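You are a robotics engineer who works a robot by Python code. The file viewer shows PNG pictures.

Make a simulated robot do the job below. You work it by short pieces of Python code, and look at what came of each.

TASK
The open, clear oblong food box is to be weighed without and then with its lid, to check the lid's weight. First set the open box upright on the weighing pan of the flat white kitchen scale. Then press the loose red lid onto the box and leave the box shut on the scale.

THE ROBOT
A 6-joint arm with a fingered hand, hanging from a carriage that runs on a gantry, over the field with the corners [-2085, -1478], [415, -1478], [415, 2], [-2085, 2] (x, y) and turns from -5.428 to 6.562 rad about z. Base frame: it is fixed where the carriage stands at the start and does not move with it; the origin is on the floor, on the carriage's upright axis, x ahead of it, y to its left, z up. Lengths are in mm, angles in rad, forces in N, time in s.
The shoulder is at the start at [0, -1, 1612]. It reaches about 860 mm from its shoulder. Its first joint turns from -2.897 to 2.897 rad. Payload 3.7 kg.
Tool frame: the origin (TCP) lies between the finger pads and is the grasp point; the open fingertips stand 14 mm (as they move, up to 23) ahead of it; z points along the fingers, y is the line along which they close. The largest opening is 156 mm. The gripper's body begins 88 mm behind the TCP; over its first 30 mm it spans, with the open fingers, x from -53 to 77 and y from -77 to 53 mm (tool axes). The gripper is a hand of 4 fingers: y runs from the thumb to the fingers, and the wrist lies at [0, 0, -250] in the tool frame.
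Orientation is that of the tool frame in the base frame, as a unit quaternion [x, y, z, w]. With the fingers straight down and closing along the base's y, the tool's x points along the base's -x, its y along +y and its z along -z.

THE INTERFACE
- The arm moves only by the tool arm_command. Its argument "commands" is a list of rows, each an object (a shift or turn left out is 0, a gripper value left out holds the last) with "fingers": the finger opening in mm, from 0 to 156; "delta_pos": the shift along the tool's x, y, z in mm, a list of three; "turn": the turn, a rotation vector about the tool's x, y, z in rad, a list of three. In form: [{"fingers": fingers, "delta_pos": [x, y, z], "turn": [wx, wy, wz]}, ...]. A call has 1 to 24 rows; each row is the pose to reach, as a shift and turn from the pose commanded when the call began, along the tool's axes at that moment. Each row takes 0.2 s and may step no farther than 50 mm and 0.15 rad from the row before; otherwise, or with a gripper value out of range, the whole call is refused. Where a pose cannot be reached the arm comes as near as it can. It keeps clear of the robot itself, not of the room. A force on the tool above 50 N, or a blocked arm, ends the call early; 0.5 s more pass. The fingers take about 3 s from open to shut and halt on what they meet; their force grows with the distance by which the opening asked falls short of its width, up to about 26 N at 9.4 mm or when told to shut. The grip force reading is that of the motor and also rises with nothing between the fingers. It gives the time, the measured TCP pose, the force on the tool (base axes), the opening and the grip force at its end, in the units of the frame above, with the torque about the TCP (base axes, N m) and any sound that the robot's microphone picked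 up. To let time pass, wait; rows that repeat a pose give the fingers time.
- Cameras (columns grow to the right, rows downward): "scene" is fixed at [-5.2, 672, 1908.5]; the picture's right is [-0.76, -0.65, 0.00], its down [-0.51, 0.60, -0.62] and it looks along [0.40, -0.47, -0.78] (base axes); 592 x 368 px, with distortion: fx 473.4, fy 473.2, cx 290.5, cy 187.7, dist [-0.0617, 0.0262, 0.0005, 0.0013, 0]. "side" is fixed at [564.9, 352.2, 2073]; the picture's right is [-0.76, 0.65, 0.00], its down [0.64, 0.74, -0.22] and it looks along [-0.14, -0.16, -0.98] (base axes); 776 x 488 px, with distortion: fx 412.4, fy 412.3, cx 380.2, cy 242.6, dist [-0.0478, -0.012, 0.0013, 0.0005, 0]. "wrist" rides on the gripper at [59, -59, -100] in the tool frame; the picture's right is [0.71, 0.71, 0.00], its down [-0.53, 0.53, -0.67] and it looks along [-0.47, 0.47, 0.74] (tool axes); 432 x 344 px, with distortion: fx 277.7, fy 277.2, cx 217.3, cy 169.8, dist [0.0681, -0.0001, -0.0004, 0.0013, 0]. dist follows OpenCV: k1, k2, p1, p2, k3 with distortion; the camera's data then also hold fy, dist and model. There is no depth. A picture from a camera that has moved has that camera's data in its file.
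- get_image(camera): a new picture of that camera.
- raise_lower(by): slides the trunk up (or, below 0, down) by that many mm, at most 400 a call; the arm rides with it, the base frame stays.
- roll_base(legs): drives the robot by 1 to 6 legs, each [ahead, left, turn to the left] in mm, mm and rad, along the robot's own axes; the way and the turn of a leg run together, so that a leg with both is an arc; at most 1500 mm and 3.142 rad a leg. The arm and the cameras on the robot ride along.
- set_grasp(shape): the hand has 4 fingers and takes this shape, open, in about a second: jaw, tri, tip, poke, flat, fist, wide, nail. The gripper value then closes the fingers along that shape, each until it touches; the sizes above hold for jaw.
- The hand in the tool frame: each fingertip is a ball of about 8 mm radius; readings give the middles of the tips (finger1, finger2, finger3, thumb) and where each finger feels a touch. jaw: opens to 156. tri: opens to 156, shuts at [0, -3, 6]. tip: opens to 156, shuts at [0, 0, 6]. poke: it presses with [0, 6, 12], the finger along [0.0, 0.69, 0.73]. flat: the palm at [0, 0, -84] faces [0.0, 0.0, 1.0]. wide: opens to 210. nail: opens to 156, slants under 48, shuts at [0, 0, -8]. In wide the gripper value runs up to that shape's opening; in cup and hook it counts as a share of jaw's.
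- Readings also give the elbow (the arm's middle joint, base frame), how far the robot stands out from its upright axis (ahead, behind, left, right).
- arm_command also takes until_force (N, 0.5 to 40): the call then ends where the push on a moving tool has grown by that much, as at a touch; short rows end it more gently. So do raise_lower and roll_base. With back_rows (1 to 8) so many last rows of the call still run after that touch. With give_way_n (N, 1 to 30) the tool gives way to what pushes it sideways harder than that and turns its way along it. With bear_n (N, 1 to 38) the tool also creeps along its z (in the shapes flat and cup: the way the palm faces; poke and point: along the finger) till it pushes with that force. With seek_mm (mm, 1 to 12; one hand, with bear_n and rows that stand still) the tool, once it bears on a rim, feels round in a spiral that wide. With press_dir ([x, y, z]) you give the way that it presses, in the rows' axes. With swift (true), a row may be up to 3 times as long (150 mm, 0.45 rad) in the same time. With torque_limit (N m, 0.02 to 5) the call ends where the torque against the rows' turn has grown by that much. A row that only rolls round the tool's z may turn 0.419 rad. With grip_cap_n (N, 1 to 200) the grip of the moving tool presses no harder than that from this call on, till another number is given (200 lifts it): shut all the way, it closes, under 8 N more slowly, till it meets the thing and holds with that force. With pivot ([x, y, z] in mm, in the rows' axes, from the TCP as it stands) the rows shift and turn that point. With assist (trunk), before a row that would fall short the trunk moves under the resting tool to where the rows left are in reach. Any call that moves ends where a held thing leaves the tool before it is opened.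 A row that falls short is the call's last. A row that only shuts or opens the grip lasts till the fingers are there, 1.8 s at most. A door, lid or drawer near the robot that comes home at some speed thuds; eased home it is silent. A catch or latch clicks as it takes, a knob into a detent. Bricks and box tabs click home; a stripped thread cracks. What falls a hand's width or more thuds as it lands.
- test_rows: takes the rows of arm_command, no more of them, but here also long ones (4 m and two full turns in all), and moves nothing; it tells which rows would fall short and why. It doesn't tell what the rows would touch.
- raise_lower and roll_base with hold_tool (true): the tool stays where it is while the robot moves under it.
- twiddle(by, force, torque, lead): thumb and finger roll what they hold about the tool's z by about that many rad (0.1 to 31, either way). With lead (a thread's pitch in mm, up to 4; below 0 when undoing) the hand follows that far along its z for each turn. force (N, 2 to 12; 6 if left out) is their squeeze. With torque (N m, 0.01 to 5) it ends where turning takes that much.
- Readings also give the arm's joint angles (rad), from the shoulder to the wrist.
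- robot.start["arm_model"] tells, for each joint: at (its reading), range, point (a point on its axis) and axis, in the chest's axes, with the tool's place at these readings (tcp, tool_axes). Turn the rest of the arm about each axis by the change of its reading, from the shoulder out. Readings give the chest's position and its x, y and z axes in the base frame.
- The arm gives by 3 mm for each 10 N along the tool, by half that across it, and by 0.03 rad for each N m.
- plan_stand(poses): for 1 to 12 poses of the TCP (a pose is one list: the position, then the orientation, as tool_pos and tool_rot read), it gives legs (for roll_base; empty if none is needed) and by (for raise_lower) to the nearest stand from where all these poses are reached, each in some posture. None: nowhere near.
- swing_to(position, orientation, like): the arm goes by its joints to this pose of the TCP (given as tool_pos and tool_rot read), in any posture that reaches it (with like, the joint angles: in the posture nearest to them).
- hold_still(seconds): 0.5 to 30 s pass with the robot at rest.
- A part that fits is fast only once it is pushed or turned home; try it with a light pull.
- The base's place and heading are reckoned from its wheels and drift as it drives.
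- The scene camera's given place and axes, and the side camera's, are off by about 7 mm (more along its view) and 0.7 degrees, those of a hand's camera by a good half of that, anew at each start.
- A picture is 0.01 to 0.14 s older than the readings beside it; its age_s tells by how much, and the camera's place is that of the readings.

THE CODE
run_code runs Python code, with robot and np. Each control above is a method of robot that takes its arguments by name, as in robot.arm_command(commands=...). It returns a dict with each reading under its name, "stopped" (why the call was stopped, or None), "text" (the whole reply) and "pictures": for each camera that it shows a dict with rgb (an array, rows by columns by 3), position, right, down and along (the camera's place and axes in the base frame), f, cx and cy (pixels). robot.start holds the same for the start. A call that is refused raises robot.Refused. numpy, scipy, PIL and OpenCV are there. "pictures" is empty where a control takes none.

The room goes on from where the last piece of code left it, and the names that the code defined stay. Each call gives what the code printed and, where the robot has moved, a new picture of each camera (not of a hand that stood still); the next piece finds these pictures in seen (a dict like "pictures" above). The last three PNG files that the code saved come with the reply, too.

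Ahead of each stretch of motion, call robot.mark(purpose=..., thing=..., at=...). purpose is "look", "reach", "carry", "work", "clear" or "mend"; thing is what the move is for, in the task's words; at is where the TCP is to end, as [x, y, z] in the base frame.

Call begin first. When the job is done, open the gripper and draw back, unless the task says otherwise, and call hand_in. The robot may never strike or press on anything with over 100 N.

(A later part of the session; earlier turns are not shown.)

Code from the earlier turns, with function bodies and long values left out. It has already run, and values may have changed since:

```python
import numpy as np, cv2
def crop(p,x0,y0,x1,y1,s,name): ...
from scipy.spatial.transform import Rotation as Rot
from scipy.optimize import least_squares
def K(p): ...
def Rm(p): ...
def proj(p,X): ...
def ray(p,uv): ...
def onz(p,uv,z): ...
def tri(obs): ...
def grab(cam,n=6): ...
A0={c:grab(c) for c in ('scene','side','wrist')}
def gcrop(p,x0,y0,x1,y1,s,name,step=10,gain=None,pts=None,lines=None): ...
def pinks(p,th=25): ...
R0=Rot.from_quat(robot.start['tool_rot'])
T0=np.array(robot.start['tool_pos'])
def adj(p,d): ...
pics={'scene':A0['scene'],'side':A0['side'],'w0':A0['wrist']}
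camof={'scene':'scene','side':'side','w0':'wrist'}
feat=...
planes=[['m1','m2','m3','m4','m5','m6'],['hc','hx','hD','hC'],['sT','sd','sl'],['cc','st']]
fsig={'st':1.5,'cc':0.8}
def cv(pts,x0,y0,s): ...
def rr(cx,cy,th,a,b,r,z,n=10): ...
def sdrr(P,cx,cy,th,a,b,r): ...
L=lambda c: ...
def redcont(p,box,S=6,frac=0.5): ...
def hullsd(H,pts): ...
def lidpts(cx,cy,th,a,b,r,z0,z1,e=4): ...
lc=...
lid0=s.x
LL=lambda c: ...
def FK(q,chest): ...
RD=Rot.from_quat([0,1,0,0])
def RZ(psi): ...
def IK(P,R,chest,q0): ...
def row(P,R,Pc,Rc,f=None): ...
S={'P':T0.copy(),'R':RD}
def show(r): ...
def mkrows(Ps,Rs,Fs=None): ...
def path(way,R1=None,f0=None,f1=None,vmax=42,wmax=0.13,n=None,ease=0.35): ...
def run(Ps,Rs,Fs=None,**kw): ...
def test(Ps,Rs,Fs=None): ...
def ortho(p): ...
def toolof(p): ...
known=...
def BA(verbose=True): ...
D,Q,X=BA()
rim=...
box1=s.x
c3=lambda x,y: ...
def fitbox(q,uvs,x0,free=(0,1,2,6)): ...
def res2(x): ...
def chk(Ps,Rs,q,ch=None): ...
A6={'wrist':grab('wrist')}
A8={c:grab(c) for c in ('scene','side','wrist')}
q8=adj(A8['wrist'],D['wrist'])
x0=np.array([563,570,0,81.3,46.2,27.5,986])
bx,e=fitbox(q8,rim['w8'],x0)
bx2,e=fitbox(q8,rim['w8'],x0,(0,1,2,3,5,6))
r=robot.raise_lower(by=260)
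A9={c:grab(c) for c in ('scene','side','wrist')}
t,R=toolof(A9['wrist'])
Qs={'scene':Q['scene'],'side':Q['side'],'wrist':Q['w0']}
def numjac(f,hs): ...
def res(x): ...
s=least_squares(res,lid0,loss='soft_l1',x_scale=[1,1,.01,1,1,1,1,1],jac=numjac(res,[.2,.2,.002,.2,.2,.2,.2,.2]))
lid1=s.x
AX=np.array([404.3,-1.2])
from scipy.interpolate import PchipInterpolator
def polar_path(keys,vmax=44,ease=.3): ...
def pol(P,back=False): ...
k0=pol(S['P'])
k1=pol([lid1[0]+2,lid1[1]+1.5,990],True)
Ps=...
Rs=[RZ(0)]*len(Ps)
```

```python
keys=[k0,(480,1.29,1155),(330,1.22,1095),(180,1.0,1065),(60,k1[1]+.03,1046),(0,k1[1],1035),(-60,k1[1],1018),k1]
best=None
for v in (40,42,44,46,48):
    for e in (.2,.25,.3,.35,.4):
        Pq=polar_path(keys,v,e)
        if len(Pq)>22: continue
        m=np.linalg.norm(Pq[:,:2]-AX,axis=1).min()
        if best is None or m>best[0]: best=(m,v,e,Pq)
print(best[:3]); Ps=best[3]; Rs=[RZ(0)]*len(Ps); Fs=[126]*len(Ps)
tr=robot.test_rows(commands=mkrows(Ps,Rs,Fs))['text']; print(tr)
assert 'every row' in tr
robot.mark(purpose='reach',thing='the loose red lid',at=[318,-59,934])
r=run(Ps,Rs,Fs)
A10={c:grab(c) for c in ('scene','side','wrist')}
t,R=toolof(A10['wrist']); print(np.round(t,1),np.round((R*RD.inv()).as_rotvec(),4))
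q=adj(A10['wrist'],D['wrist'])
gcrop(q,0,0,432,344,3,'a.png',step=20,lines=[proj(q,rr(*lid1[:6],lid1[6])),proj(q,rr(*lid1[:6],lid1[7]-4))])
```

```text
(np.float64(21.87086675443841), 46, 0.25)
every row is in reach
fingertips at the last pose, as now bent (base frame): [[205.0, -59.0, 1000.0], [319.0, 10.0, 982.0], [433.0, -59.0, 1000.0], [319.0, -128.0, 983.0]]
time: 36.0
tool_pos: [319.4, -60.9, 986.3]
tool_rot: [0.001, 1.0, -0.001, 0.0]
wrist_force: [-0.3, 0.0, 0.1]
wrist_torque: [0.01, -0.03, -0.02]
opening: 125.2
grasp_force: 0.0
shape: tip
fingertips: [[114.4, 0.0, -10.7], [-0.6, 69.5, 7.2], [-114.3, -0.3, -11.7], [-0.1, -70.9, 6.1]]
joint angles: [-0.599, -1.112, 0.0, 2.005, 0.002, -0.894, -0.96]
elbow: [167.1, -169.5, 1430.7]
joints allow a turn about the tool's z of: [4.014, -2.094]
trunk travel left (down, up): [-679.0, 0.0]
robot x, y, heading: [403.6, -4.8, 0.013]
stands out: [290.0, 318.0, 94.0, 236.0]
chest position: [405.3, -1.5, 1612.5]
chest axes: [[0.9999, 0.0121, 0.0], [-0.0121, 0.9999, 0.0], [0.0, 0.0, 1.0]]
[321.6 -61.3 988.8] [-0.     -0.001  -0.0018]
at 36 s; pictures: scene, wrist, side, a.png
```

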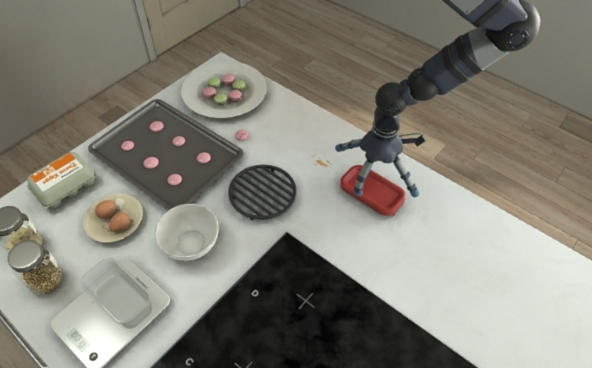

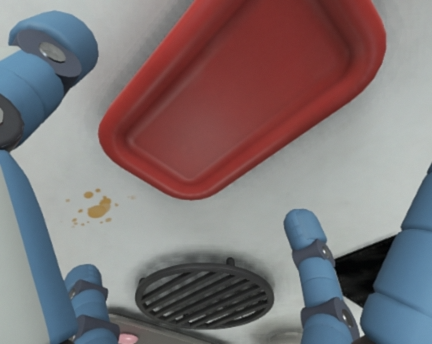

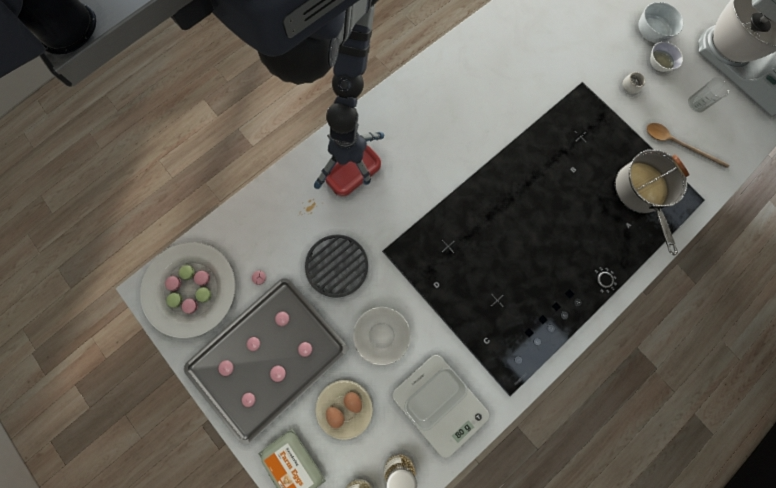

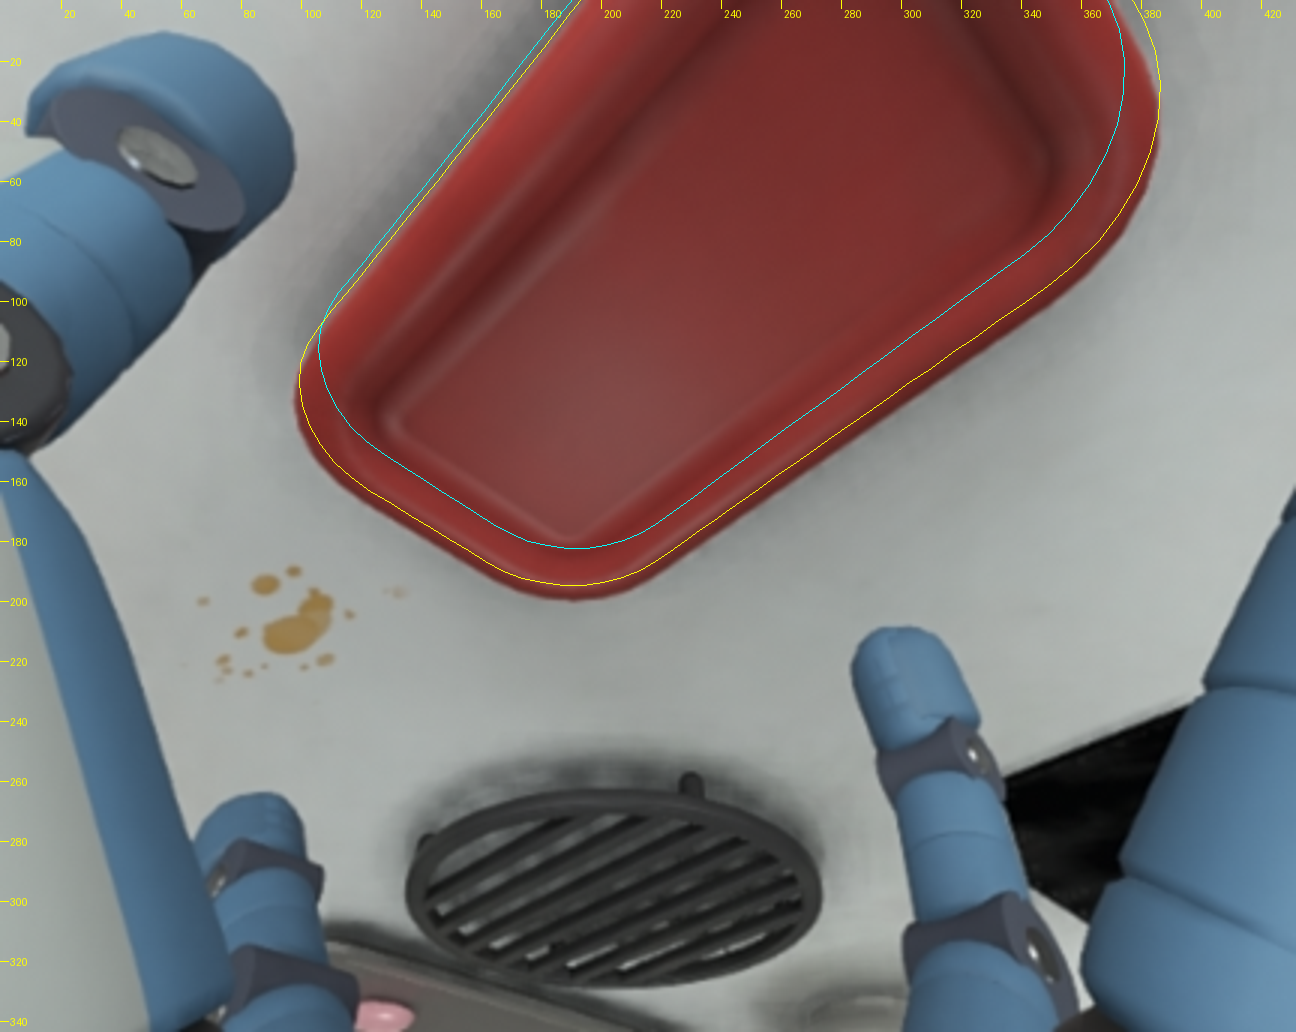

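```python
pics['w10']=A10['wrist'];camof['w10']='wrist'
feat['sA']['w10']=c3(241,633);feat['sB']['w10']=c3(325,660);feat['sC']['w10']=c3(203,601);feat['m0']['w10']=c3(383,1018)
pics['w8']=A8['wrist'];camof['w8']='wrist'; feat['sT']['w8']=c3(1176,509);feat['sd']['w8']=c3(636,567)
pics['w9']=A9['wrist'];camof['w9']='wrist'; feat['sT']['w9']=cv([(976,225)],110,0,5)[0];feat['sd']['w9']=cv([(524,303)],110,0,5)[0]
pics['w6']=A6['wrist'];camof['w6']='wrist'; feat['sT']['w6']=c3(1143,464);feat['sd']['w6']=c3(640,523)
def drift(p,g):
    q=dict(p); Rz=Rot.from_euler('z',g[2]*1e-3); c=np.array([404,0,0])
    q['position']=Rz.apply(p['position']-c)+c+[g[0],g[1],0]
    for k in('right','down','along'): q[k]=Rz.apply(p[k])
    return q
def BA(verbose=True):
    names=list(feat); X0=[tri([(pics[c],uv) for c,uv in feat[n].items()])[0] for n in names]
    cams=['scene','side','wrist']; wv=[k for k in pics if camof[k]=='wrist']; nc=6*(3+len(wv))+3
    sc=np.array([1e-3]*3+[1]*3)
    def un(x):
        D={c:x[6*i:6*i+6]*sc for i,c in enumerate(cams+wv)}; D['g']=x[nc-3:nc]
        Q={k:adj(drift(p,D['g']) if k in wv and k not in('w0','w1') else p,D[camof[k]]+(D[k] if k in wv else 0)) for k,p in pics.items()}
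        return D,Q,dict(zip(names,x[nc:].reshape(-1,3)))
    def res(x):
        D,Q,X=un(x); r=[]
        for c in pics:
            ns=[n for n in names if c in feat[n]]
            if ns:
                e=(proj(Q[c],[X[n] for n in ns])-np.array([feat[n][c] for n in ns]))/np.array([fsig.get(n,0.35) for n in ns])[:,None]; r+=list(e.ravel())
        for c,P,uv in known: r+=list((proj(Q[c],P)[0]-uv)/0.8)
        for c in cams:
            s=0.55 if c=='wrist' else 1
            r+=list(D[c][:3]/(0.007*s))+list(D[c][3:]/(np.array([4,4,7])*s))
        for c in wv: r+=list(D[c][:3]/0.0015)+list(D[c][3:]/0.9)
        r+=list(D['g']/[3,3,5])
        for pl in planes:
            z=np.array([X[n][2] for n in pl]); r+=list((z-z.mean())/0.7)
        return np.array(r)
    s=least_squares(res,np.r_[np.zeros(nc),np.ravel(X0)],loss='soft_l1',f_scale=2)
    D,Q,X=un(s.x); C=np.linalg.inv(s.jac.T@s.jac); sd=np.sqrt(np.diag(C))
    if verbose:
        print('cost',s.cost,len(s.fun),'drift',np.round(D['g'],1),np.round(sd[nc-3:nc],1))
        for i,c in enumerate(cams+wv): print(c,np.round(D[c]/sc,1),np.round(sd[6*i:6*i+6],1))
        for i,n in enumerate(names):
            if n[0]=='s' or n in('m0','hc'): print(n,np.round(X[n],1),np.round(sd[nc+3*i:nc+3+3*i],1),'maxres',round(max(np.abs(proj(Q[c],X[n])[0]-uv).max() for c,uv in feat[n].items()),1))
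    return D,Q,X
D,Q,X=BA()
lc['w10']=redcont(A10['wrist'],(90,0,400,215),S=4,frac=.42)[::25]; lc['w10']=lc['w10'][lc['w10'][:,1]>2]
Qs={'scene':Q['scene'],'side':Q['side'],'wrist':Q['w0'],'w10':Q['w10']}
def res(x): return np.concatenate([hullsd(proj(Qs[c],lidpts(*x)),lc[c]) for c in lc])
s=least_squares(res,lid1,loss='soft_l1',x_scale=[1,1,.01,1,1,1,1,1],jac=numjac(res,[.2,.2,.002,.2,.2,.2,.2,.2])); lid2=s.x; print(np.round(lid2,3),np.std(s.fun))
def truetool(q):
    # tool pose from an adjusted camera, undoing the mount error
    n=adj(A0['wrist'],D['wrist']); Rc=R0.as_matrix().T@ortho(n).T; pc=R0.inv().apply(n['position']-T0)
    R=ortho(q).T@Rc.T; return q['position']-R@pc,Rot.from_matrix(R)
t,R=truetool(Q['w10']); print('tool',np.round(t,1),np.round((R*RD.inv()).as_rotvec(),4))
zc=X['sA'][2]
print('tabs',[np.round(onz(Qs[c],uv,zc)-[lid2[0],lid2[1],0],1) for c,uv in (('wrist',(307.8,110.3)),('scene',(393,215.5)),('side',(335.5,194.6)))])
gcrop(A0['wrist'],300,90,340,145,20,'a.png',step=5,gain=(20,170))
gcrop(A0['scene'],365,190,412,222,20,'b.png',step=5,gain=(20,200))
```

```text
cost 592.961970134501 265 drift [-0.8 -0.7 -0.1] [0.9 0.9 1.7]
scene [ 4.6 -8.  -0.3  1.7 -0.9 -0.8] [2.2 2.4 2.1 2.9 2.7 2.3]
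side [ 2.3 -1.7 -2.6  0.5 -0.3 -2. ] [2.9 2.7 1.9 3.  3.3 2.1]
wrist [-0.2 -2.4 -1.  -0.2 -3.3  1. ] [2.  2.3 2.  1.2 1.5 1.7]
w0 [ 1.9  0.4  0.2 -0.4  0.3 -0.5] [1.4 1.3 1.4 0.8 0.8 0.9]
w1 [-0.  -0.1 -0.   0.4  0.1  0.1] [1.3 1.3 1.3 0.7 0.7 0.7]
w2 [ 0.5 -1.2  0.9  0.3  0.6 -0.3] [1.3 1.4 1.4 0.6 0.7 0.7]
w3 [-0.  -0.6  0.8 -0.1 -0.5  0.1] [1.4 1.4 1.4 0.6 0.6 0.7]
w5 [-0.4  0.5  0.3 -0.4 -0.5  0.1] [1.3 1.4 1.4 0.7 0.8 0.8]
w10 [-1.7  0.9 -4.1  0.3 -0.2  1. ] [1.7 1.5 3.1 0.8 0.7 1. ]
w8 [-0.1  0.4  0.3 -0.6 -0.3  0.1] [1.5 1.5 1.4 0.6 0.6 0.7]
w9 [-0.1 -0.5 -0.   0.4 -0.1 -0.1] [1.3 1.4 1.4 0.7 0.7 0.8]
w6 [ 0.1 -0.2 -0.1  0.1  0.2 -0.3] [1.4 1.4 1.4 0.6 0.6 0.7]
m0 [724.7  10.  914. ] [1.3 1.2 1.9] maxres 74.3
hc [409.5 181.3 913.3] [1.2 1.3 2.3] maxres 0.2
sT [510.8 685.4 929.2] [1.7 1.6 2.2] maxres 0.2
sd [612.9 611.6 928.5] [1.7 1.4 2.3] maxres 0.1
sl [566.7 509.5 928.8] [1.6 1.4 2.3] maxres 0.1
st [483.4 -56.4 910.7] [2.2 2.5 1.9] maxres 0.1
sA [498.3 -68.4 910.7] [1.  1.1 1.8] maxres 0.3
sB [492.5 -42.5 910.8] [1.  1.1 1.8] maxres 0.4
sC [492.6 -83.4 910.6] [1.  1.1 1.8] maxres 0.5
[ 3.16239e+02 -5.94790e+01 -1.00000e-02  8.40880e+01  4.78780e+01
  2.90090e+01  9.18368e+02  9.38376e+02] 0.33897330364038436
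tool [320.9 -61.7 987.8] [ 0.0002  0.0016 -0.0056]
tabs [array([ 84.8, -24.9, 910.7]), array([-85.1,  26.2, 910.7]), array([ 85.7,  22.2, 910.7])]
at 36 s; pictures: a.png, b.png
```

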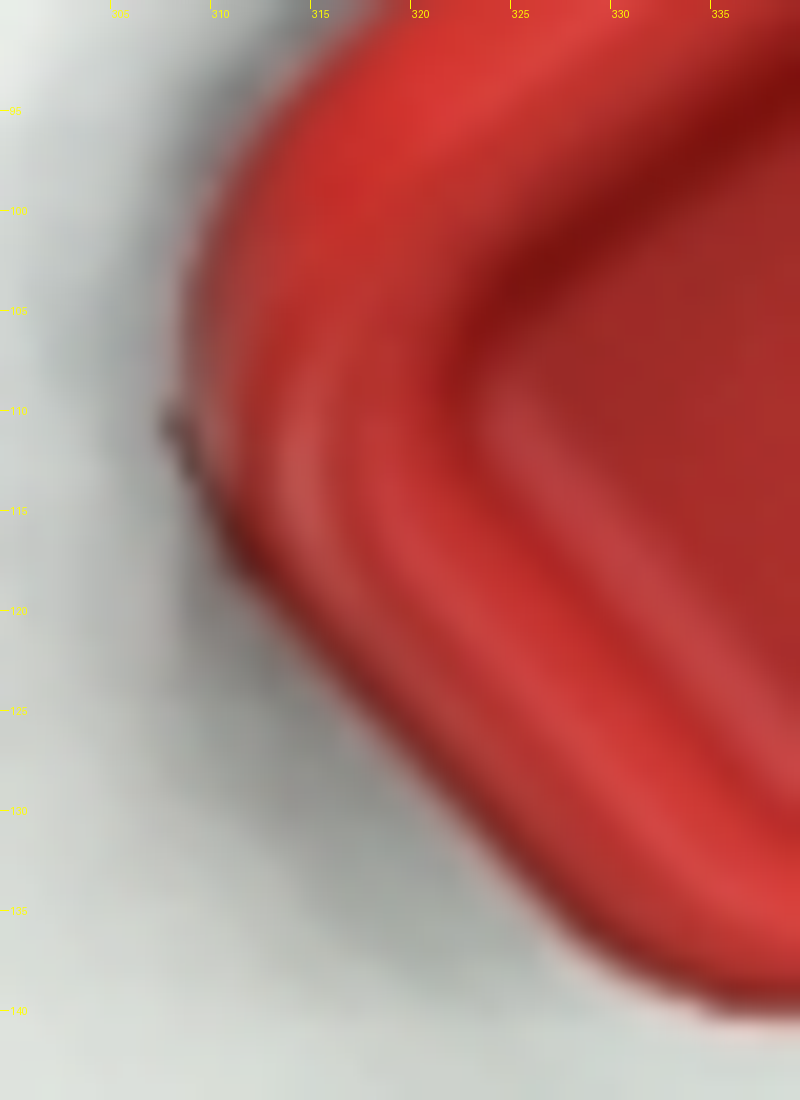

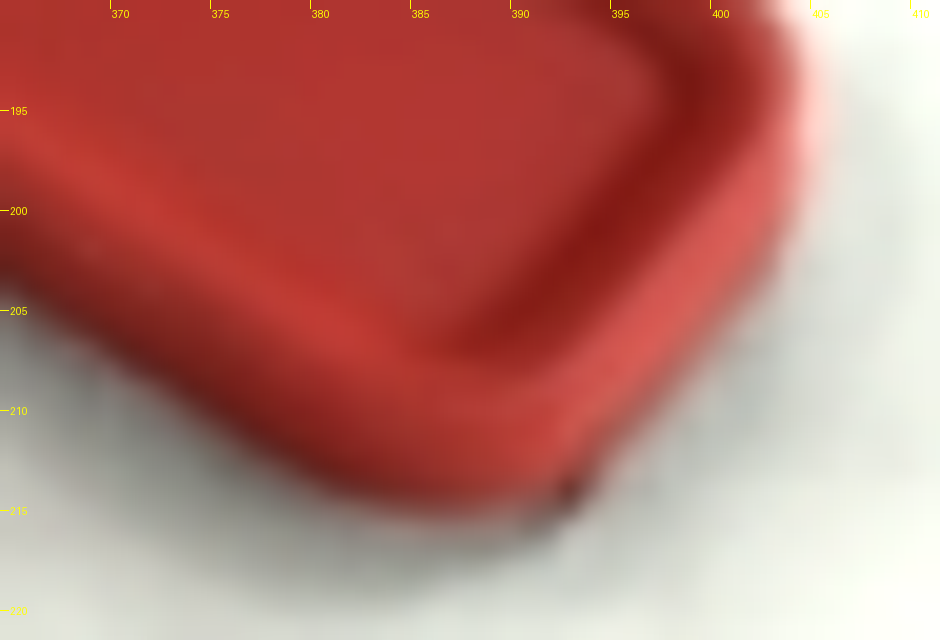

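```python
del feat['m0']['w10']
print(proj(Q['w10'],[X['m1'],X['m0'],X['m2']]),c3(383,1018))
feat['m1']['w10']=c3(383,1018); fsig['m1']=0.6
D,Q,X=BA()
Qs={'scene':Q['scene'],'side':Q['side'],'wrist':Q['w0'],'w10':Q['w10']}
def res(x): return np.concatenate([hullsd(proj(Qs[c],lidpts(*x)),lc[c]) for c in lc])
s=least_squares(res,lid1,loss='soft_l1',x_scale=[1,1,.01,1,1,1,1,1],jac=numjac(res,[.2,.2,.002,.2,.2,.2,.2,.2])); lid2=s.x; print(np.round(lid2,3),np.std(s.fun))
t10,R10=truetool(Q['w10']); print('tool',np.round(t10,1),np.round((R10*RD.inv()).as_rotvec(),4), 'cmd',S['P'])
def res(x):
    R=[]
    for c in ('w0','scene','side','w1','w2','w3'):
        w={'w0':.6,'scene':.3,'side':.3}.get(c,1.5)
        R+=[w*sdrr(onz(Q[c],uv,x[6]),*x[:6]) for uv in rim[c]]
    return R
s=least_squares(res,box1,loss='soft_l1'); box2=s.x; print('box',np.round(box2,3),np.std(s.fun))
bx,e=fitbox(Q['w8'],rim['w8'],np.r_[565,570,0,box2[3:6],987]); print(np.round(bx,3),e)
t8,R8=truetool(Q['w8']); print('tool8',np.round(t8,1),np.round((R8*RD.inv()).as_rotvec(),4))
q=Q['w10']
gcrop(q,80,0,400,215,4,'a.png',step=20,lines=[proj(q,rr(*lid2[:6],lid2[6])),proj(q,rr(*lid2[:6],lid2[7]-4))],pts=lc['w10'])
```

```text
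[[127.16203466 338.87449293]
 [ 52.8372034  312.06792945]
 [ 96.44258457 354.83685316]] (127.16666666666667, 338.8333333333333)
cost 17.0405366928728 265 drift [-0.7 -1.1  0.9] [0.9 0.9 1.7]
scene [ 4.4 -7.9  0.3  2.  -0.5 -0.6] [2.2 2.4 2.1 2.9 2.7 2.3]
side [ 2.1 -1.5 -2.2  0.8 -0.3 -1.8] [2.9 2.7 1.9 3.  3.3 2.1]
wrist [ 0.1 -1.8 -0.5  0.  -3.6  1.5] [2.  2.2 2.  1.1 1.5 1.6]
w0 [ 1.5  0.3 -0.2 -0.3  0.5 -0.4] [1.3 1.3 1.4 0.8 0.8 0.9]
w1 [ 0.  -0.1 -0.1  0.3  0.   0. ] [1.3 1.3 1.3 0.7 0.7 0.7]
w2 [ 0.5 -0.9  0.4  0.4  0.4 -0.3] [1.3 1.4 1.3 0.6 0.7 0.7]
w3 [-0.4  0.1  0.   0.  -0.6  0.4] [1.4 1.4 1.4 0.6 0.6 0.7]
w5 [-0.5  0.5  0.3 -0.4 -0.5  0.1] [1.3 1.4 1.4 0.7 0.8 0.8]
w10 [-1.   0.1 -0.6  0.1 -0.3  0.6] [1.4 1.4 1.5 0.8 0.7 0.9]
w8 [-0.1  0.5  0.3 -0.7 -0.2  0.2] [1.5 1.5 1.4 0.6 0.6 0.7]
w9 [-0.1 -0.6 -0.1  0.5 -0.1 -0.1] [1.3 1.4 1.4 0.7 0.7 0.8]
w6 [ 0.1 -0.1 -0.1  0.   0.2 -0.3] [1.4 1.4 1.4 0.6 0.6 0.7]
m0 [725.1   9.7 913. ] [1.3 1.2 1.9] maxres 0.3
hc [409.4 181.1 912.9] [1.2 1.3 2.3] maxres 0.2
sT [510.4 685.3 928.6] [1.7 1.6 2.2] maxres 0.2
sd [612.5 611.6 928.1] [1.7 1.4 2.3] maxres 0.1
sl [566.5 509.4 928.3] [1.6 1.4 2.3] maxres 0.1
st [483.3 -56.6 911. ] [2.2 2.5 1.9] maxres 0.2
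sA [498.2 -68.5 911.1] [1.  1.1 1.8] maxres 0.3
sB [492.4 -42.7 911.1] [1.  1.1 1.8] maxres 0.2
sC [492.5 -83.4 911. ] [1.  1.1 1.8] maxres 0.5
[ 3.16456e+02 -5.99830e+01 -5.00000e-03  8.42010e+01  4.80000e+01
  2.91250e+01  9.18892e+02  9.37915e+02] 0.3265341083009683
tool [320.9 -62.4 988.1] [-0.0005 -0.0001 -0.0015] cmd [318.44019878 -58.80530931 990.        ]
box [ 5.21581e+02 -6.82020e+01 -7.44000e-01  8.10530e+01  4.56660e+01
  2.68350e+01  9.69734e+02] 0.7501154545415787
[563.593 566.949   0.     81.053  45.666  26.835 986.483] [-0.3 -0.  -0.2 -0.4 -0.3 -0.4 -0.2  0.5  0.1  1.1 -0.3 -0.  -0.2 -0.6
 -0.6 -0.1  0.2 -0.2 -0.1  0.4  0.5]
tool8 [563.1 568.1 979.4] [-0.0019 -0.0002 -0.0011]
at 36 s; pictures: a.png
```

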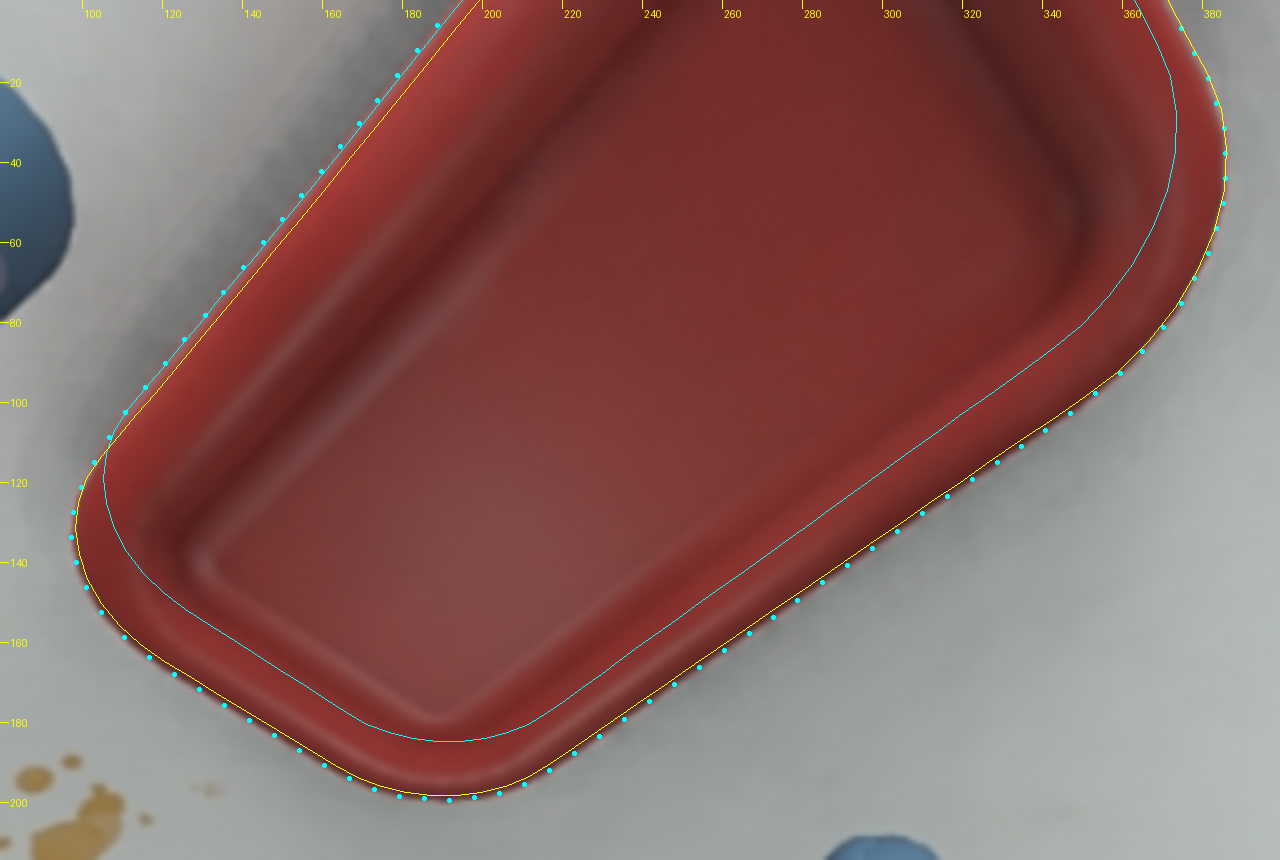

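```python
S['P']=np.array([320.7,-62.0,987.8]); S['R']=RZ(-0.0015)
pp=path([[317.3,-60.4,962],[316.5,-60,933.5]],RZ(-0.003),126,118,vmax=17)
test(*pp)
r=run(*pp)
A11={'wrist':grab('wrist')}
t,R=toolof(A11['wrist']); print(np.round(t,1),np.round((R*RD.inv()).as_rotvec(),4))
def camtool(p):
    # the wrist camera in a frame fixed to the tool: tool at the origin, pointing down as RD
    n=adj(A0['wrist'],D['wrist']); Rc=R0.as_matrix().T@ortho(n).T; pc=R0.inv().apply(n['position']-T0)
    q=dict(p); M=RD.as_matrix()@Rc; q['right'],q['down'],q['along']=M.T; q['position']=RD.apply(pc); return q
def fitlid(p,x0,mask=None,S_=4,step=25):
    c=redcont(p,(0,0,432,344),S=S_,frac=.42)[::step]; c=c[(c[:,1]>2)&(c[:,0]<429)&(c[:,0]>2)]
    q=camtool(p)
    if mask is not None: c=c[mask(c)]
    def pts(v):
        P=lidpts(0,0,0,*lid2[3:6],lid2[6]-lid2[7],0)
        R=Rot.from_rotvec([v[4],v[5],v[3]]) if len(v)>4 else Rot.from_rotvec([0,0,v[3]])
        return R.apply(P)+v[:3]
    f=lambda v:hullsd(proj(q,pts(v)),c)
    hs=[.1,.1,.1,.001,.001,.001][:len(x0)]
    s=least_squares(f,x0,loss='cauchy',f_scale=1.0,x_scale=hs,jac=numjac(f,hs))
    return s.x,s.fun,c,q,pts(s.x)
v,e,c,q,PP=fitlid(A11['wrist'],[0,0,4,0]); print(np.round(v,3),np.round(e,1))
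H=cv2.convexHull(proj(q,PP).astype(np.float32))[:,0,:]
gcrop(q,0,0,432,344,3,'a.png',step=20,lines=[np.vstack([H,H[:1]])],pts=c)
```

```text
4 every row is in reach
fingertips at the last pose, as now bent (base frame): [[201.0, -57.0, 946.0], [315.0, 13.0, 928.0], [429.0, -57.0, 946.0], [315.0, -128.0, 929.0]]
time: 37.3
tool_pos: [315.9, -57.0, 934.7]
tool_rot: [0.002, 1.0, -0.001, 0.0]
wrist_force: [0.3, -0.6, 0.5]
wrist_torque: [0.0, 0.0, 0.03]
opening: 115.7
grasp_force: 0.2
shape: tip
fingertips: [[114.4, 0.0, -10.7], [0.2, 66.0, 5.8], [-114.3, -0.3, -11.7], [0.6, -67.4, 5.9]]
joint angles: [-0.559, -0.995, 0.0, 1.77, 0.002, -0.775, -0.998]
elbow: [180.7, -141.7, 1400.0]
joints allow a turn about the tool's z of: [4.014, -1.92]
trunk travel left (down, up): [-679.0, 0.0]
robot x, y, heading: [403.5, -4.8, 0.013]
stands out: [290.0, 305.0, 94.0, 213.0]
chest position: [405.2, -1.5, 1612.5]
chest axes: [[0.9999, 0.0121, 0.0], [-0.0121, 0.9999, 0.0], [0.0, 0.0, 1.0]]
[317.1 -58.8 935.7] [-0.0013 -0.     -0.0031]
[-9.390e-01 -2.060e-01  2.199e+00 -2.000e-03] [ 0.5  0.3  0.2 -0.  -0.2 -0.2 -0.4 -0.4 -0.4 -0.4 -0.4 -0.5 -0.6 -0.5
 -0.8 -1.2 -1.6 -1.4 -1.2 -1.  -0.4 -0.2 -0.1 -0.1  0.1  0.6  0.4  0.7
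  0.6  1.   2.   2.1  1.1  0.9  0.4 -0.1 -0.1  0.1  0.2  0.3  0.3  0.2
  0.2  0.3  0.5  0.5  0.2  0.1 -0.1 -0.1 -0.4 -0.2 -0.3 -0.4 -0.3 -0.3
  0.1  0.1  0.4  0.5  0.2  0.1 -0.  -0.1 -0.2 -0.3 -0.2 -0.3 -0.2 -0.
 -0.1 -0.2 -0.3 -0.4 -0.3 -0.2 -0.3 -0.1 -0.2 -0.3  0.   0.2  0.1  0.2
  0.3 -0.  -0.3 -0.6 -0.1 -0.8 -0.5 -0.4 -0.5  0.1  0.4  0.4  0.2  0.2
  0.1  0.1  0.1]
at 37 s; pictures: scene, wrist, side, a.png
```

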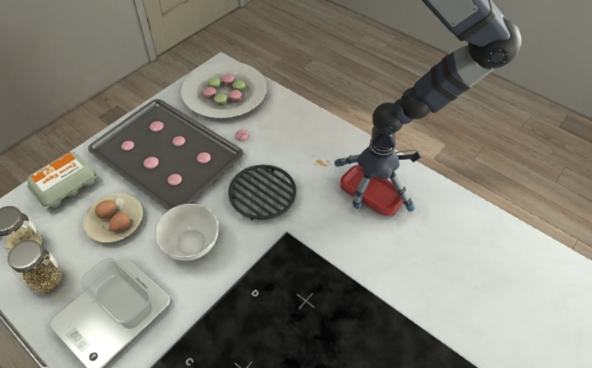

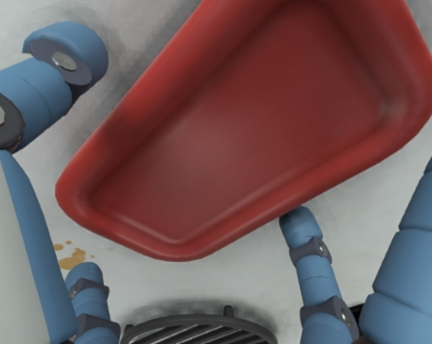

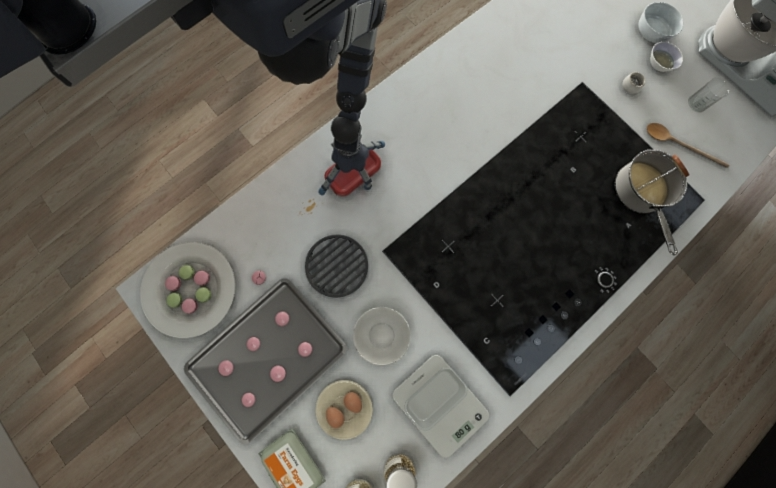

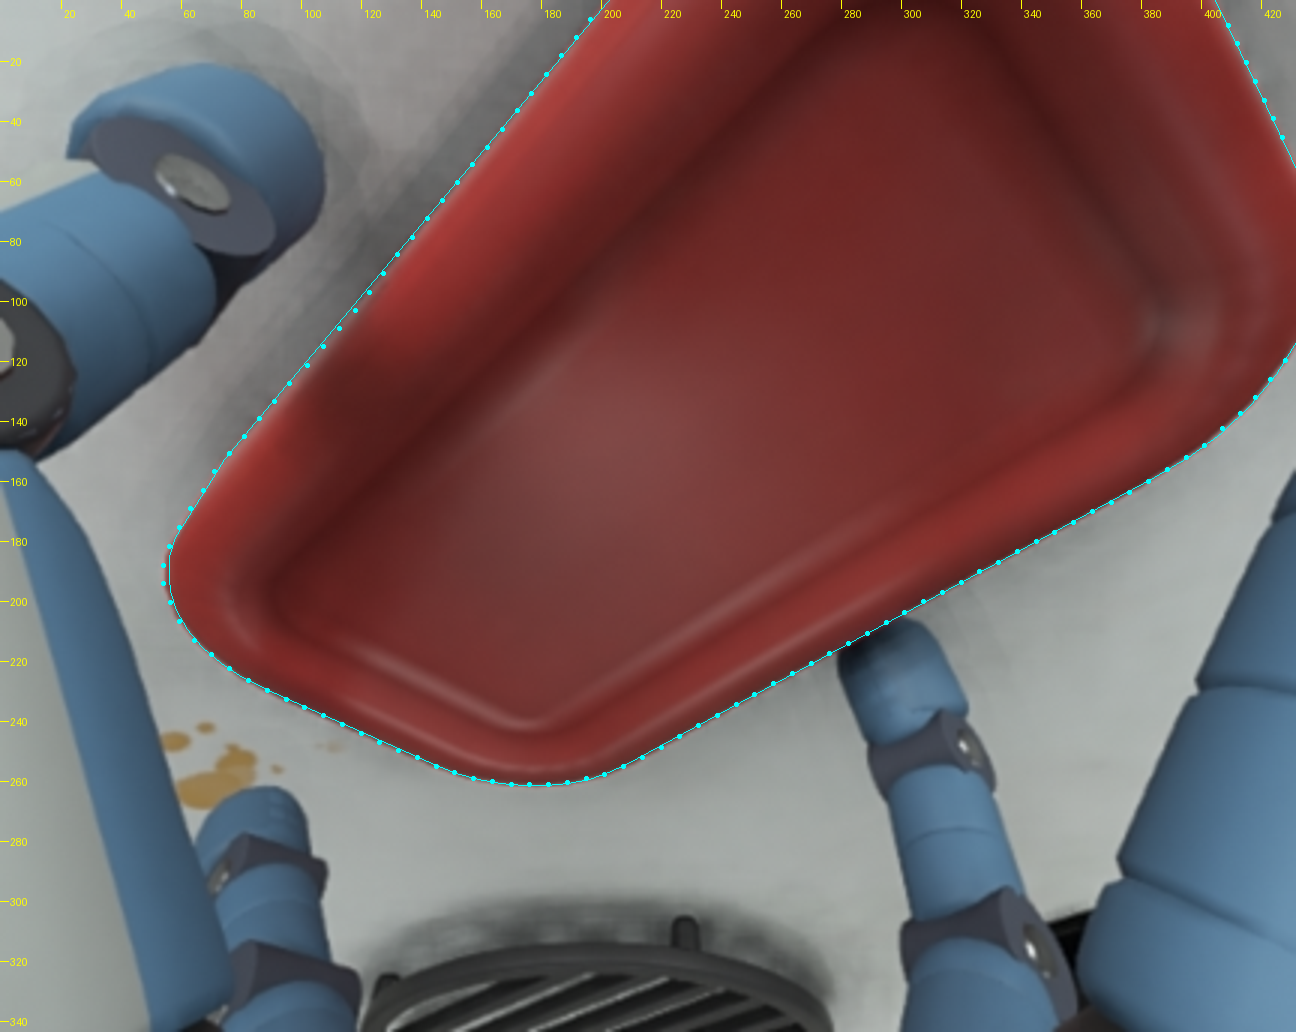

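```python
P=S['P']+[-0.5,0,-2.3]
r=run([P,P,P],[S['R']]*3,[108,60,60],grip_cap_n=12)
A12={'wrist':grab('wrist')}
t,R=toolof(A12['wrist']); print(np.round(t,1),np.round((R*RD.inv()).as_rotvec(),4))
v,e,c,q,PP=fitlid(A12['wrist'],[0,0,4,0]); print(np.round(v,3),np.round(e,1))
H=cv2.convexHull(proj(q,PP).astype(np.float32))[:,0,:]
gcrop(q,0,0,432,344,3,'a.png',step=20,lines=[np.vstack([H,H[:1]])],pts=c)
```

```text
time: 39.2
tool_pos: [316.0, -57.1, 932.9]
tool_rot: [0.001, 1.0, -0.001, 0.0]
wrist_force: [0.3, -0.4, 0.3]
mean force: [0.06, -0.28, 0.15]
wrist_torque: [0.02, -0.01, -0.01]
opening: 91.4
grasp_force: 11.6
shape: tip
fingertips: [[99.1, -0.6, 0.7], [-0.2, 52.4, 6.2], [-99.9, 0.0, 0.4], [0.0, -55.7, 5.9]]
touch: [-, [-0.2, 47.3, 6.2], -, [-0.2, -50.6, 5.8]]
joint angles: [-0.55, -0.991, 0.0, 1.761, 0.002, -0.771, -1.009]
elbow: [182.1, -141.0, 1399.2]
joints allow a turn about the tool's z of: [4.014, -1.92]
trunk travel left (down, up): [-679.0, 0.0]
robot x, y, heading: [403.5, -4.8, 0.013]
stands out: [290.0, 305.0, 94.0, 210.0]
chest position: [405.3, -1.5, 1612.5]
chest axes: [[0.9999, 0.0121, 0.0], [-0.0121, 0.9999, 0.0], [0.0, 0.0, 1.0]]
[317.9 -57.8 933.3] [-0.003  -0.0003 -0.0016]
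[-2.730e-01 -2.659e+00  4.197e+00 -4.000e-03] [  0.4   0.3  -0.   -0.1  -0.1  -0.2  -0.3  -0.4  -0.5  -0.8  -0.5  -0.8
  -2.7  -3.9  -6.   -8.2  -9.2  -7.8  -5.8  -5.2  -4.6  -4.   -1.    0.
   0.1   0.2   0.5   0.4   0.5   0.4   0.8   1.6   1.5   0.7   0.6  -0.1
  -0.3  -0.4   0.    0.1   0.3   0.3  -0.2  -0.2  -0.2   0.   -0.   -0.
   0.2   0.1   0.   -0.1   0.3  -0.2   0.2   0.    0.1   0.2   0.3   0.6
   0.7   0.6   0.5   0.2   0.3  -0.   -0.1  -0.2  -0.1   0.   -0.1  -0.4
  -0.3  -0.4  -0.5  -0.4  -0.2  -0.3  -0.2  -0.1  -0.2  -0.1   0.    0.2
   0.3   0.2   0.1  -0.   -0.3  -0.6  -0.3  -0.7  -6.1 -12.7 -17.6 -21.1
 -22.9 -22.4 -20.  -16.7 -16.6 -15.1 -13.1 -10.   -6.8  -3.    0.3   0.3
   0.3   0.5   0.2  -0.1   0.1   0.1]
at 39 s; pictures: scene, wrist, side, a.png
```

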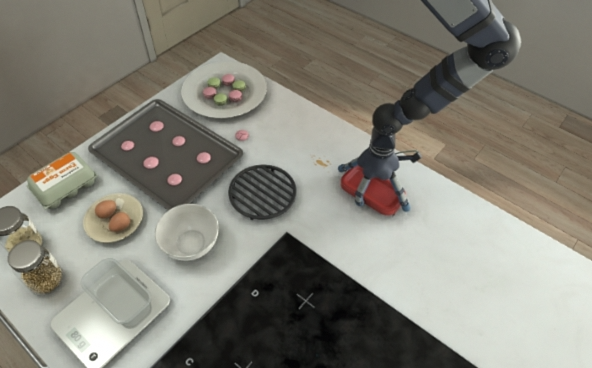

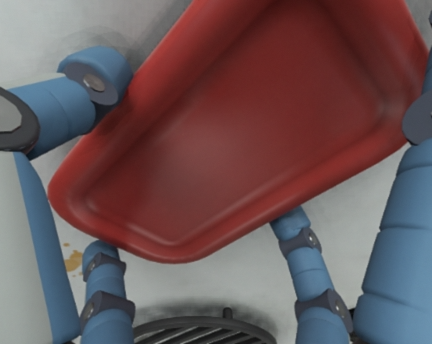

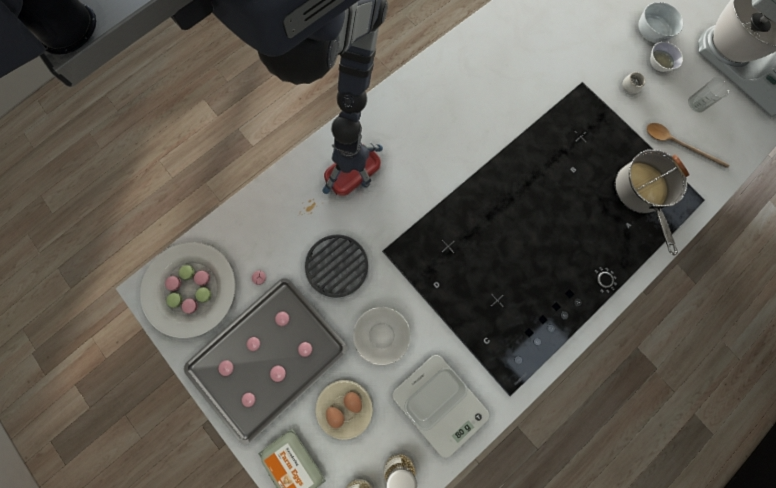

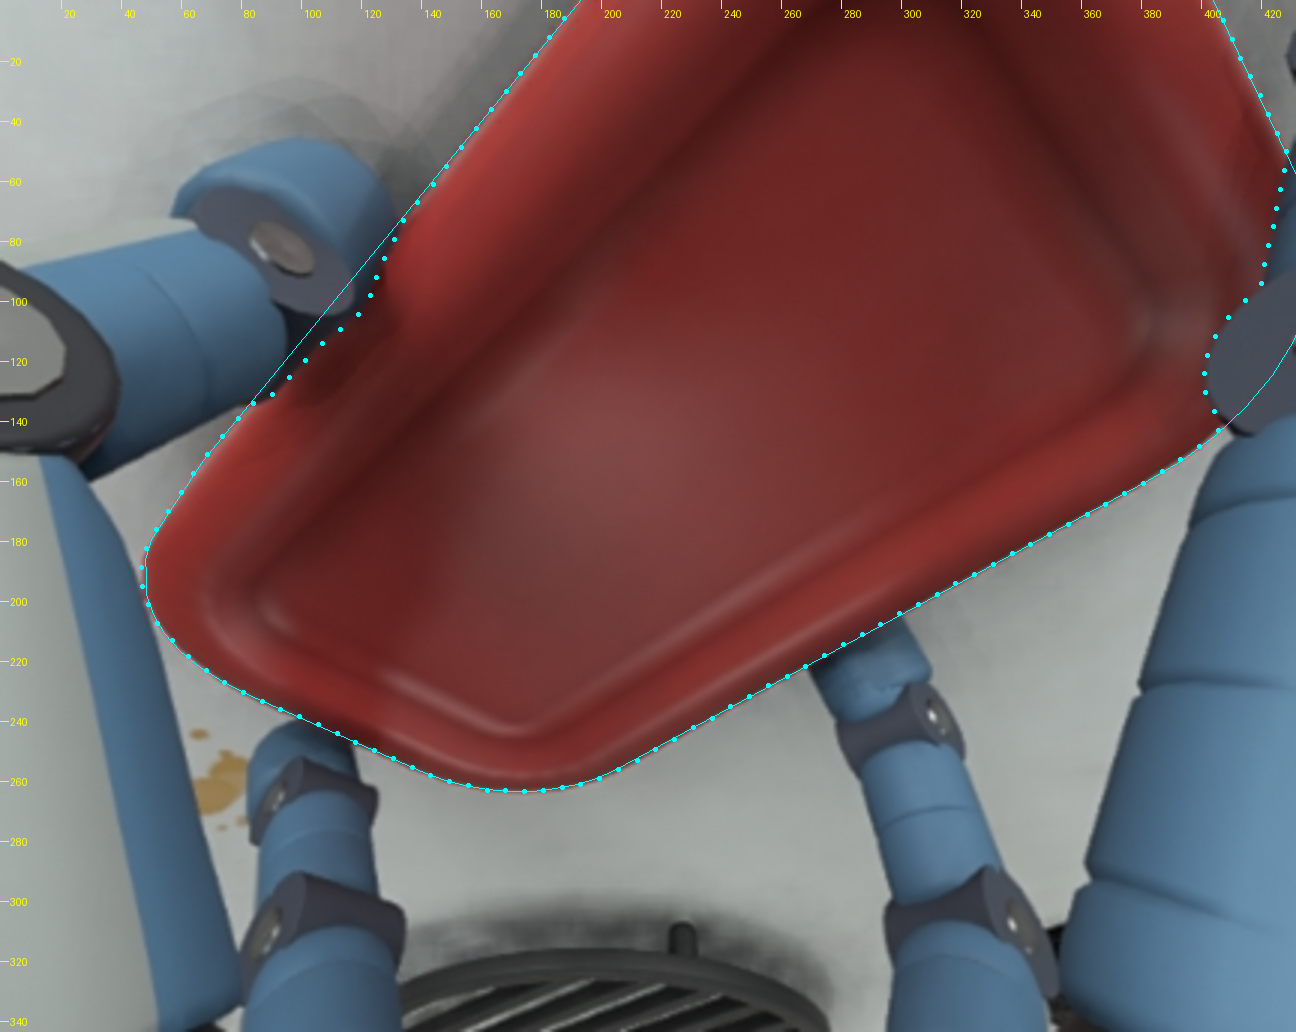

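```python
S['P']=np.array([317.0,-57.6,933.0]); S['R']=RZ(-0.002)
AX=np.array([405.0,-1.4])
k0=pol(S['P'],True); k1=pol([564,570.5,1288]); print(k0,k1)
keys=[k0,(k0[0]+2,k0[1],968),(-70,k0[1],1008),(0,k0[1],1035),(60,k0[1]+.03,1047),(180,1.0,1066),(330,1.22,1097),(480,1.29,1162),(560,k1[1],1232),k1]
best=None
for v in (42,44,45,46,47,48):
    for e in (.2,.25,.3,.35,.4):
        Pq=polar_path(keys,v,e)
        if len(Pq)>24: continue
        m=np.linalg.norm(Pq[:,:2]-AX,axis=1).min()
        if best is None or m>best[0]: best=(m,v,e,Pq)
print(best[:3]); Ps=best[3]; Rs=[RZ(0)]*len(Ps)
chk(Ps,Rs,r['joint angles'],np.array([405,-1.4,1612.4]))
tr=robot.test_rows(commands=mkrows(Ps,Rs))['text']; print(tr)
assert 'every row' in tr and best[0]>14
robot.mark(purpose='carry',thing='the loose red lid',at=[564,571,995])
r=run(Ps,Rs)
A13={c:grab(c) for c in ('scene','side','wrist')}
t,R=toolof(A13['wrist']); print(np.round(t,1),np.round((R*RD.inv()).as_rotvec(),4))
v,e,c,q,PP=fitlid(A13['wrist'],[0,-2,4,0]); print(np.round(v,3))
v6,e,c,q,PP=fitlid(A13['wrist'],list(v)+[0,0]); print(np.round(v6,3))
H=cv2.convexHull(proj(q,PP).astype(np.float32))[:,0,:]
gcrop(q,0,0,432,344,3,'a.png',step=20,lines=[np.vstack([H,H[:1]])],pts=c)
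```

```text
(np.float64(-104.41474991590029), np.float64(0.5683451996631966), np.float64(933.0)) (np.float64(593.5912819440663), np.float64(1.29962403188359), 1288)
(np.float64(20.980730033731877), 48, 0.25)
[317. -57. 948.] [-0.556 -1.027  1.838 -0.    -0.811 -1.002] 0.0
[322. -55. 979.] [-0.556 -1.085  1.978 -0.    -0.893 -1.002] 0.0
[ 350.  -37. 1011.] [-0.556 -1.073  2.144 -0.    -1.071 -1.002] 0.0
[ 387.  -13. 1029.] [-0.557 -0.982  2.24  -0.    -1.257 -1.002] 0.0
[ 426.   12. 1041.] [-0.562 -0.853  2.285 -0.    -1.431 -0.996] 0.0
[ 464.   41. 1049.] [-6.050e-01 -7.060e-01  2.289e+00  1.000e-03 -1.583e+00 -9.540e-01] 0.0
[ 489.   80. 1056.] [-0.757 -0.56   2.263  0.    -1.703 -0.802] 0.0
[ 499.  127. 1062.] [-0.927 -0.425  2.217  0.    -1.792 -0.631] 0.0
[ 507.  173. 1070.] [-1.032 -0.286  2.151  0.    -1.865 -0.526] 0.0
[ 512.  220. 1078.] [-1.11  -0.149  2.064  0.    -1.916 -0.449] 0.0
[ 515.  267. 1087.] [-1.171 -0.014  1.96   0.    -1.947 -0.388] 0.0
[ 519.  314. 1098.] [-1.211  0.122  1.84   0.    -1.963 -0.347] 0.0
[ 524.  359. 1113.] [-1.239  0.26   1.708  0.    -1.968 -0.32 ] 0.0
[ 529.  403. 1132.] [-1.26   0.399  1.562  0.    -1.961 -0.298] 0.0
[ 535.  445. 1153.] [-1.275  0.542  1.4    0.    -1.943 -0.284] 0.0
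[ 543.  485. 1179.] [-1.282  0.692  1.222  0.    -1.914 -0.277] 0.0
[ 550.  520. 1211.] [-1.287  0.848  1.032  0.    -1.879 -0.272] 0.0
[ 558.  549. 1247.] [-1.287  1.009  0.83   0.    -1.839 -0.271] 0.0
[ 562.  564. 1274.] [-1.287  1.119  0.69   0.    -1.81  -0.271] 0.0
[ 564.  570. 1288.] [-1.287  1.176  0.615  0.    -1.792 -0.271] 0.0
every row is in reach
fingertips at the last pose, as now bent (base frame): [[461.0, 571.0, 1288.0], [560.0, 623.0, 1282.0], [659.0, 571.0, 1287.0], [561.0, 515.0, 1282.0]]
time: 43.7
tool_pos: [562.4, 566.6, 1288.2]
tool_rot: [0.001, 1.0, -0.002, -0.002]
wrist_force: [0.9, 1.1, -1.6]
wrist_torque: [-0.02, 0.0, 0.0]
opening: 90.8
grasp_force: 11.9
shape: tip
fingertips: [[89.4, 0.0, 4.9], [-0.2, 52.4, 6.2], [-98.3, 0.1, 0.7], [0.0, -55.7, 5.9]]
touch: [-, [-0.1, 46.8, 6.9], -, [0.4, -51.6, 6.4]]
joint angles: [-1.288, 1.154, 0.0, 0.667, 0.002, -1.824, -0.269]
elbow: [492.9, 312.1, 1505.0]
joints allow a turn about the tool's z of: [3.316, -2.618]
trunk travel left (down, up): [-679.0, 0.0]
robot x, y, heading: [403.5, -4.8, 0.013]
stands out: [290.0, 94.0, 648.0, 94.0]
chest position: [405.2, -1.5, 1612.4]
chest axes: [[0.9999, 0.0121, 0.0], [-0.0121, 0.9999, 0.0], [0.0, 0.0, 1.0]]
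[ 563.3  567.3 1289.7] [-0.0041 -0.0001 -0.0018]
[ 6.58  -1.591 -9.704 -0.026]
[ 1.2716e+01 -2.6160e+00 -2.1400e-01 -3.0000e-03  5.0000e-03  1.6400e-01]
at 44 s; pictures: scene, wrist, side, a.png
```

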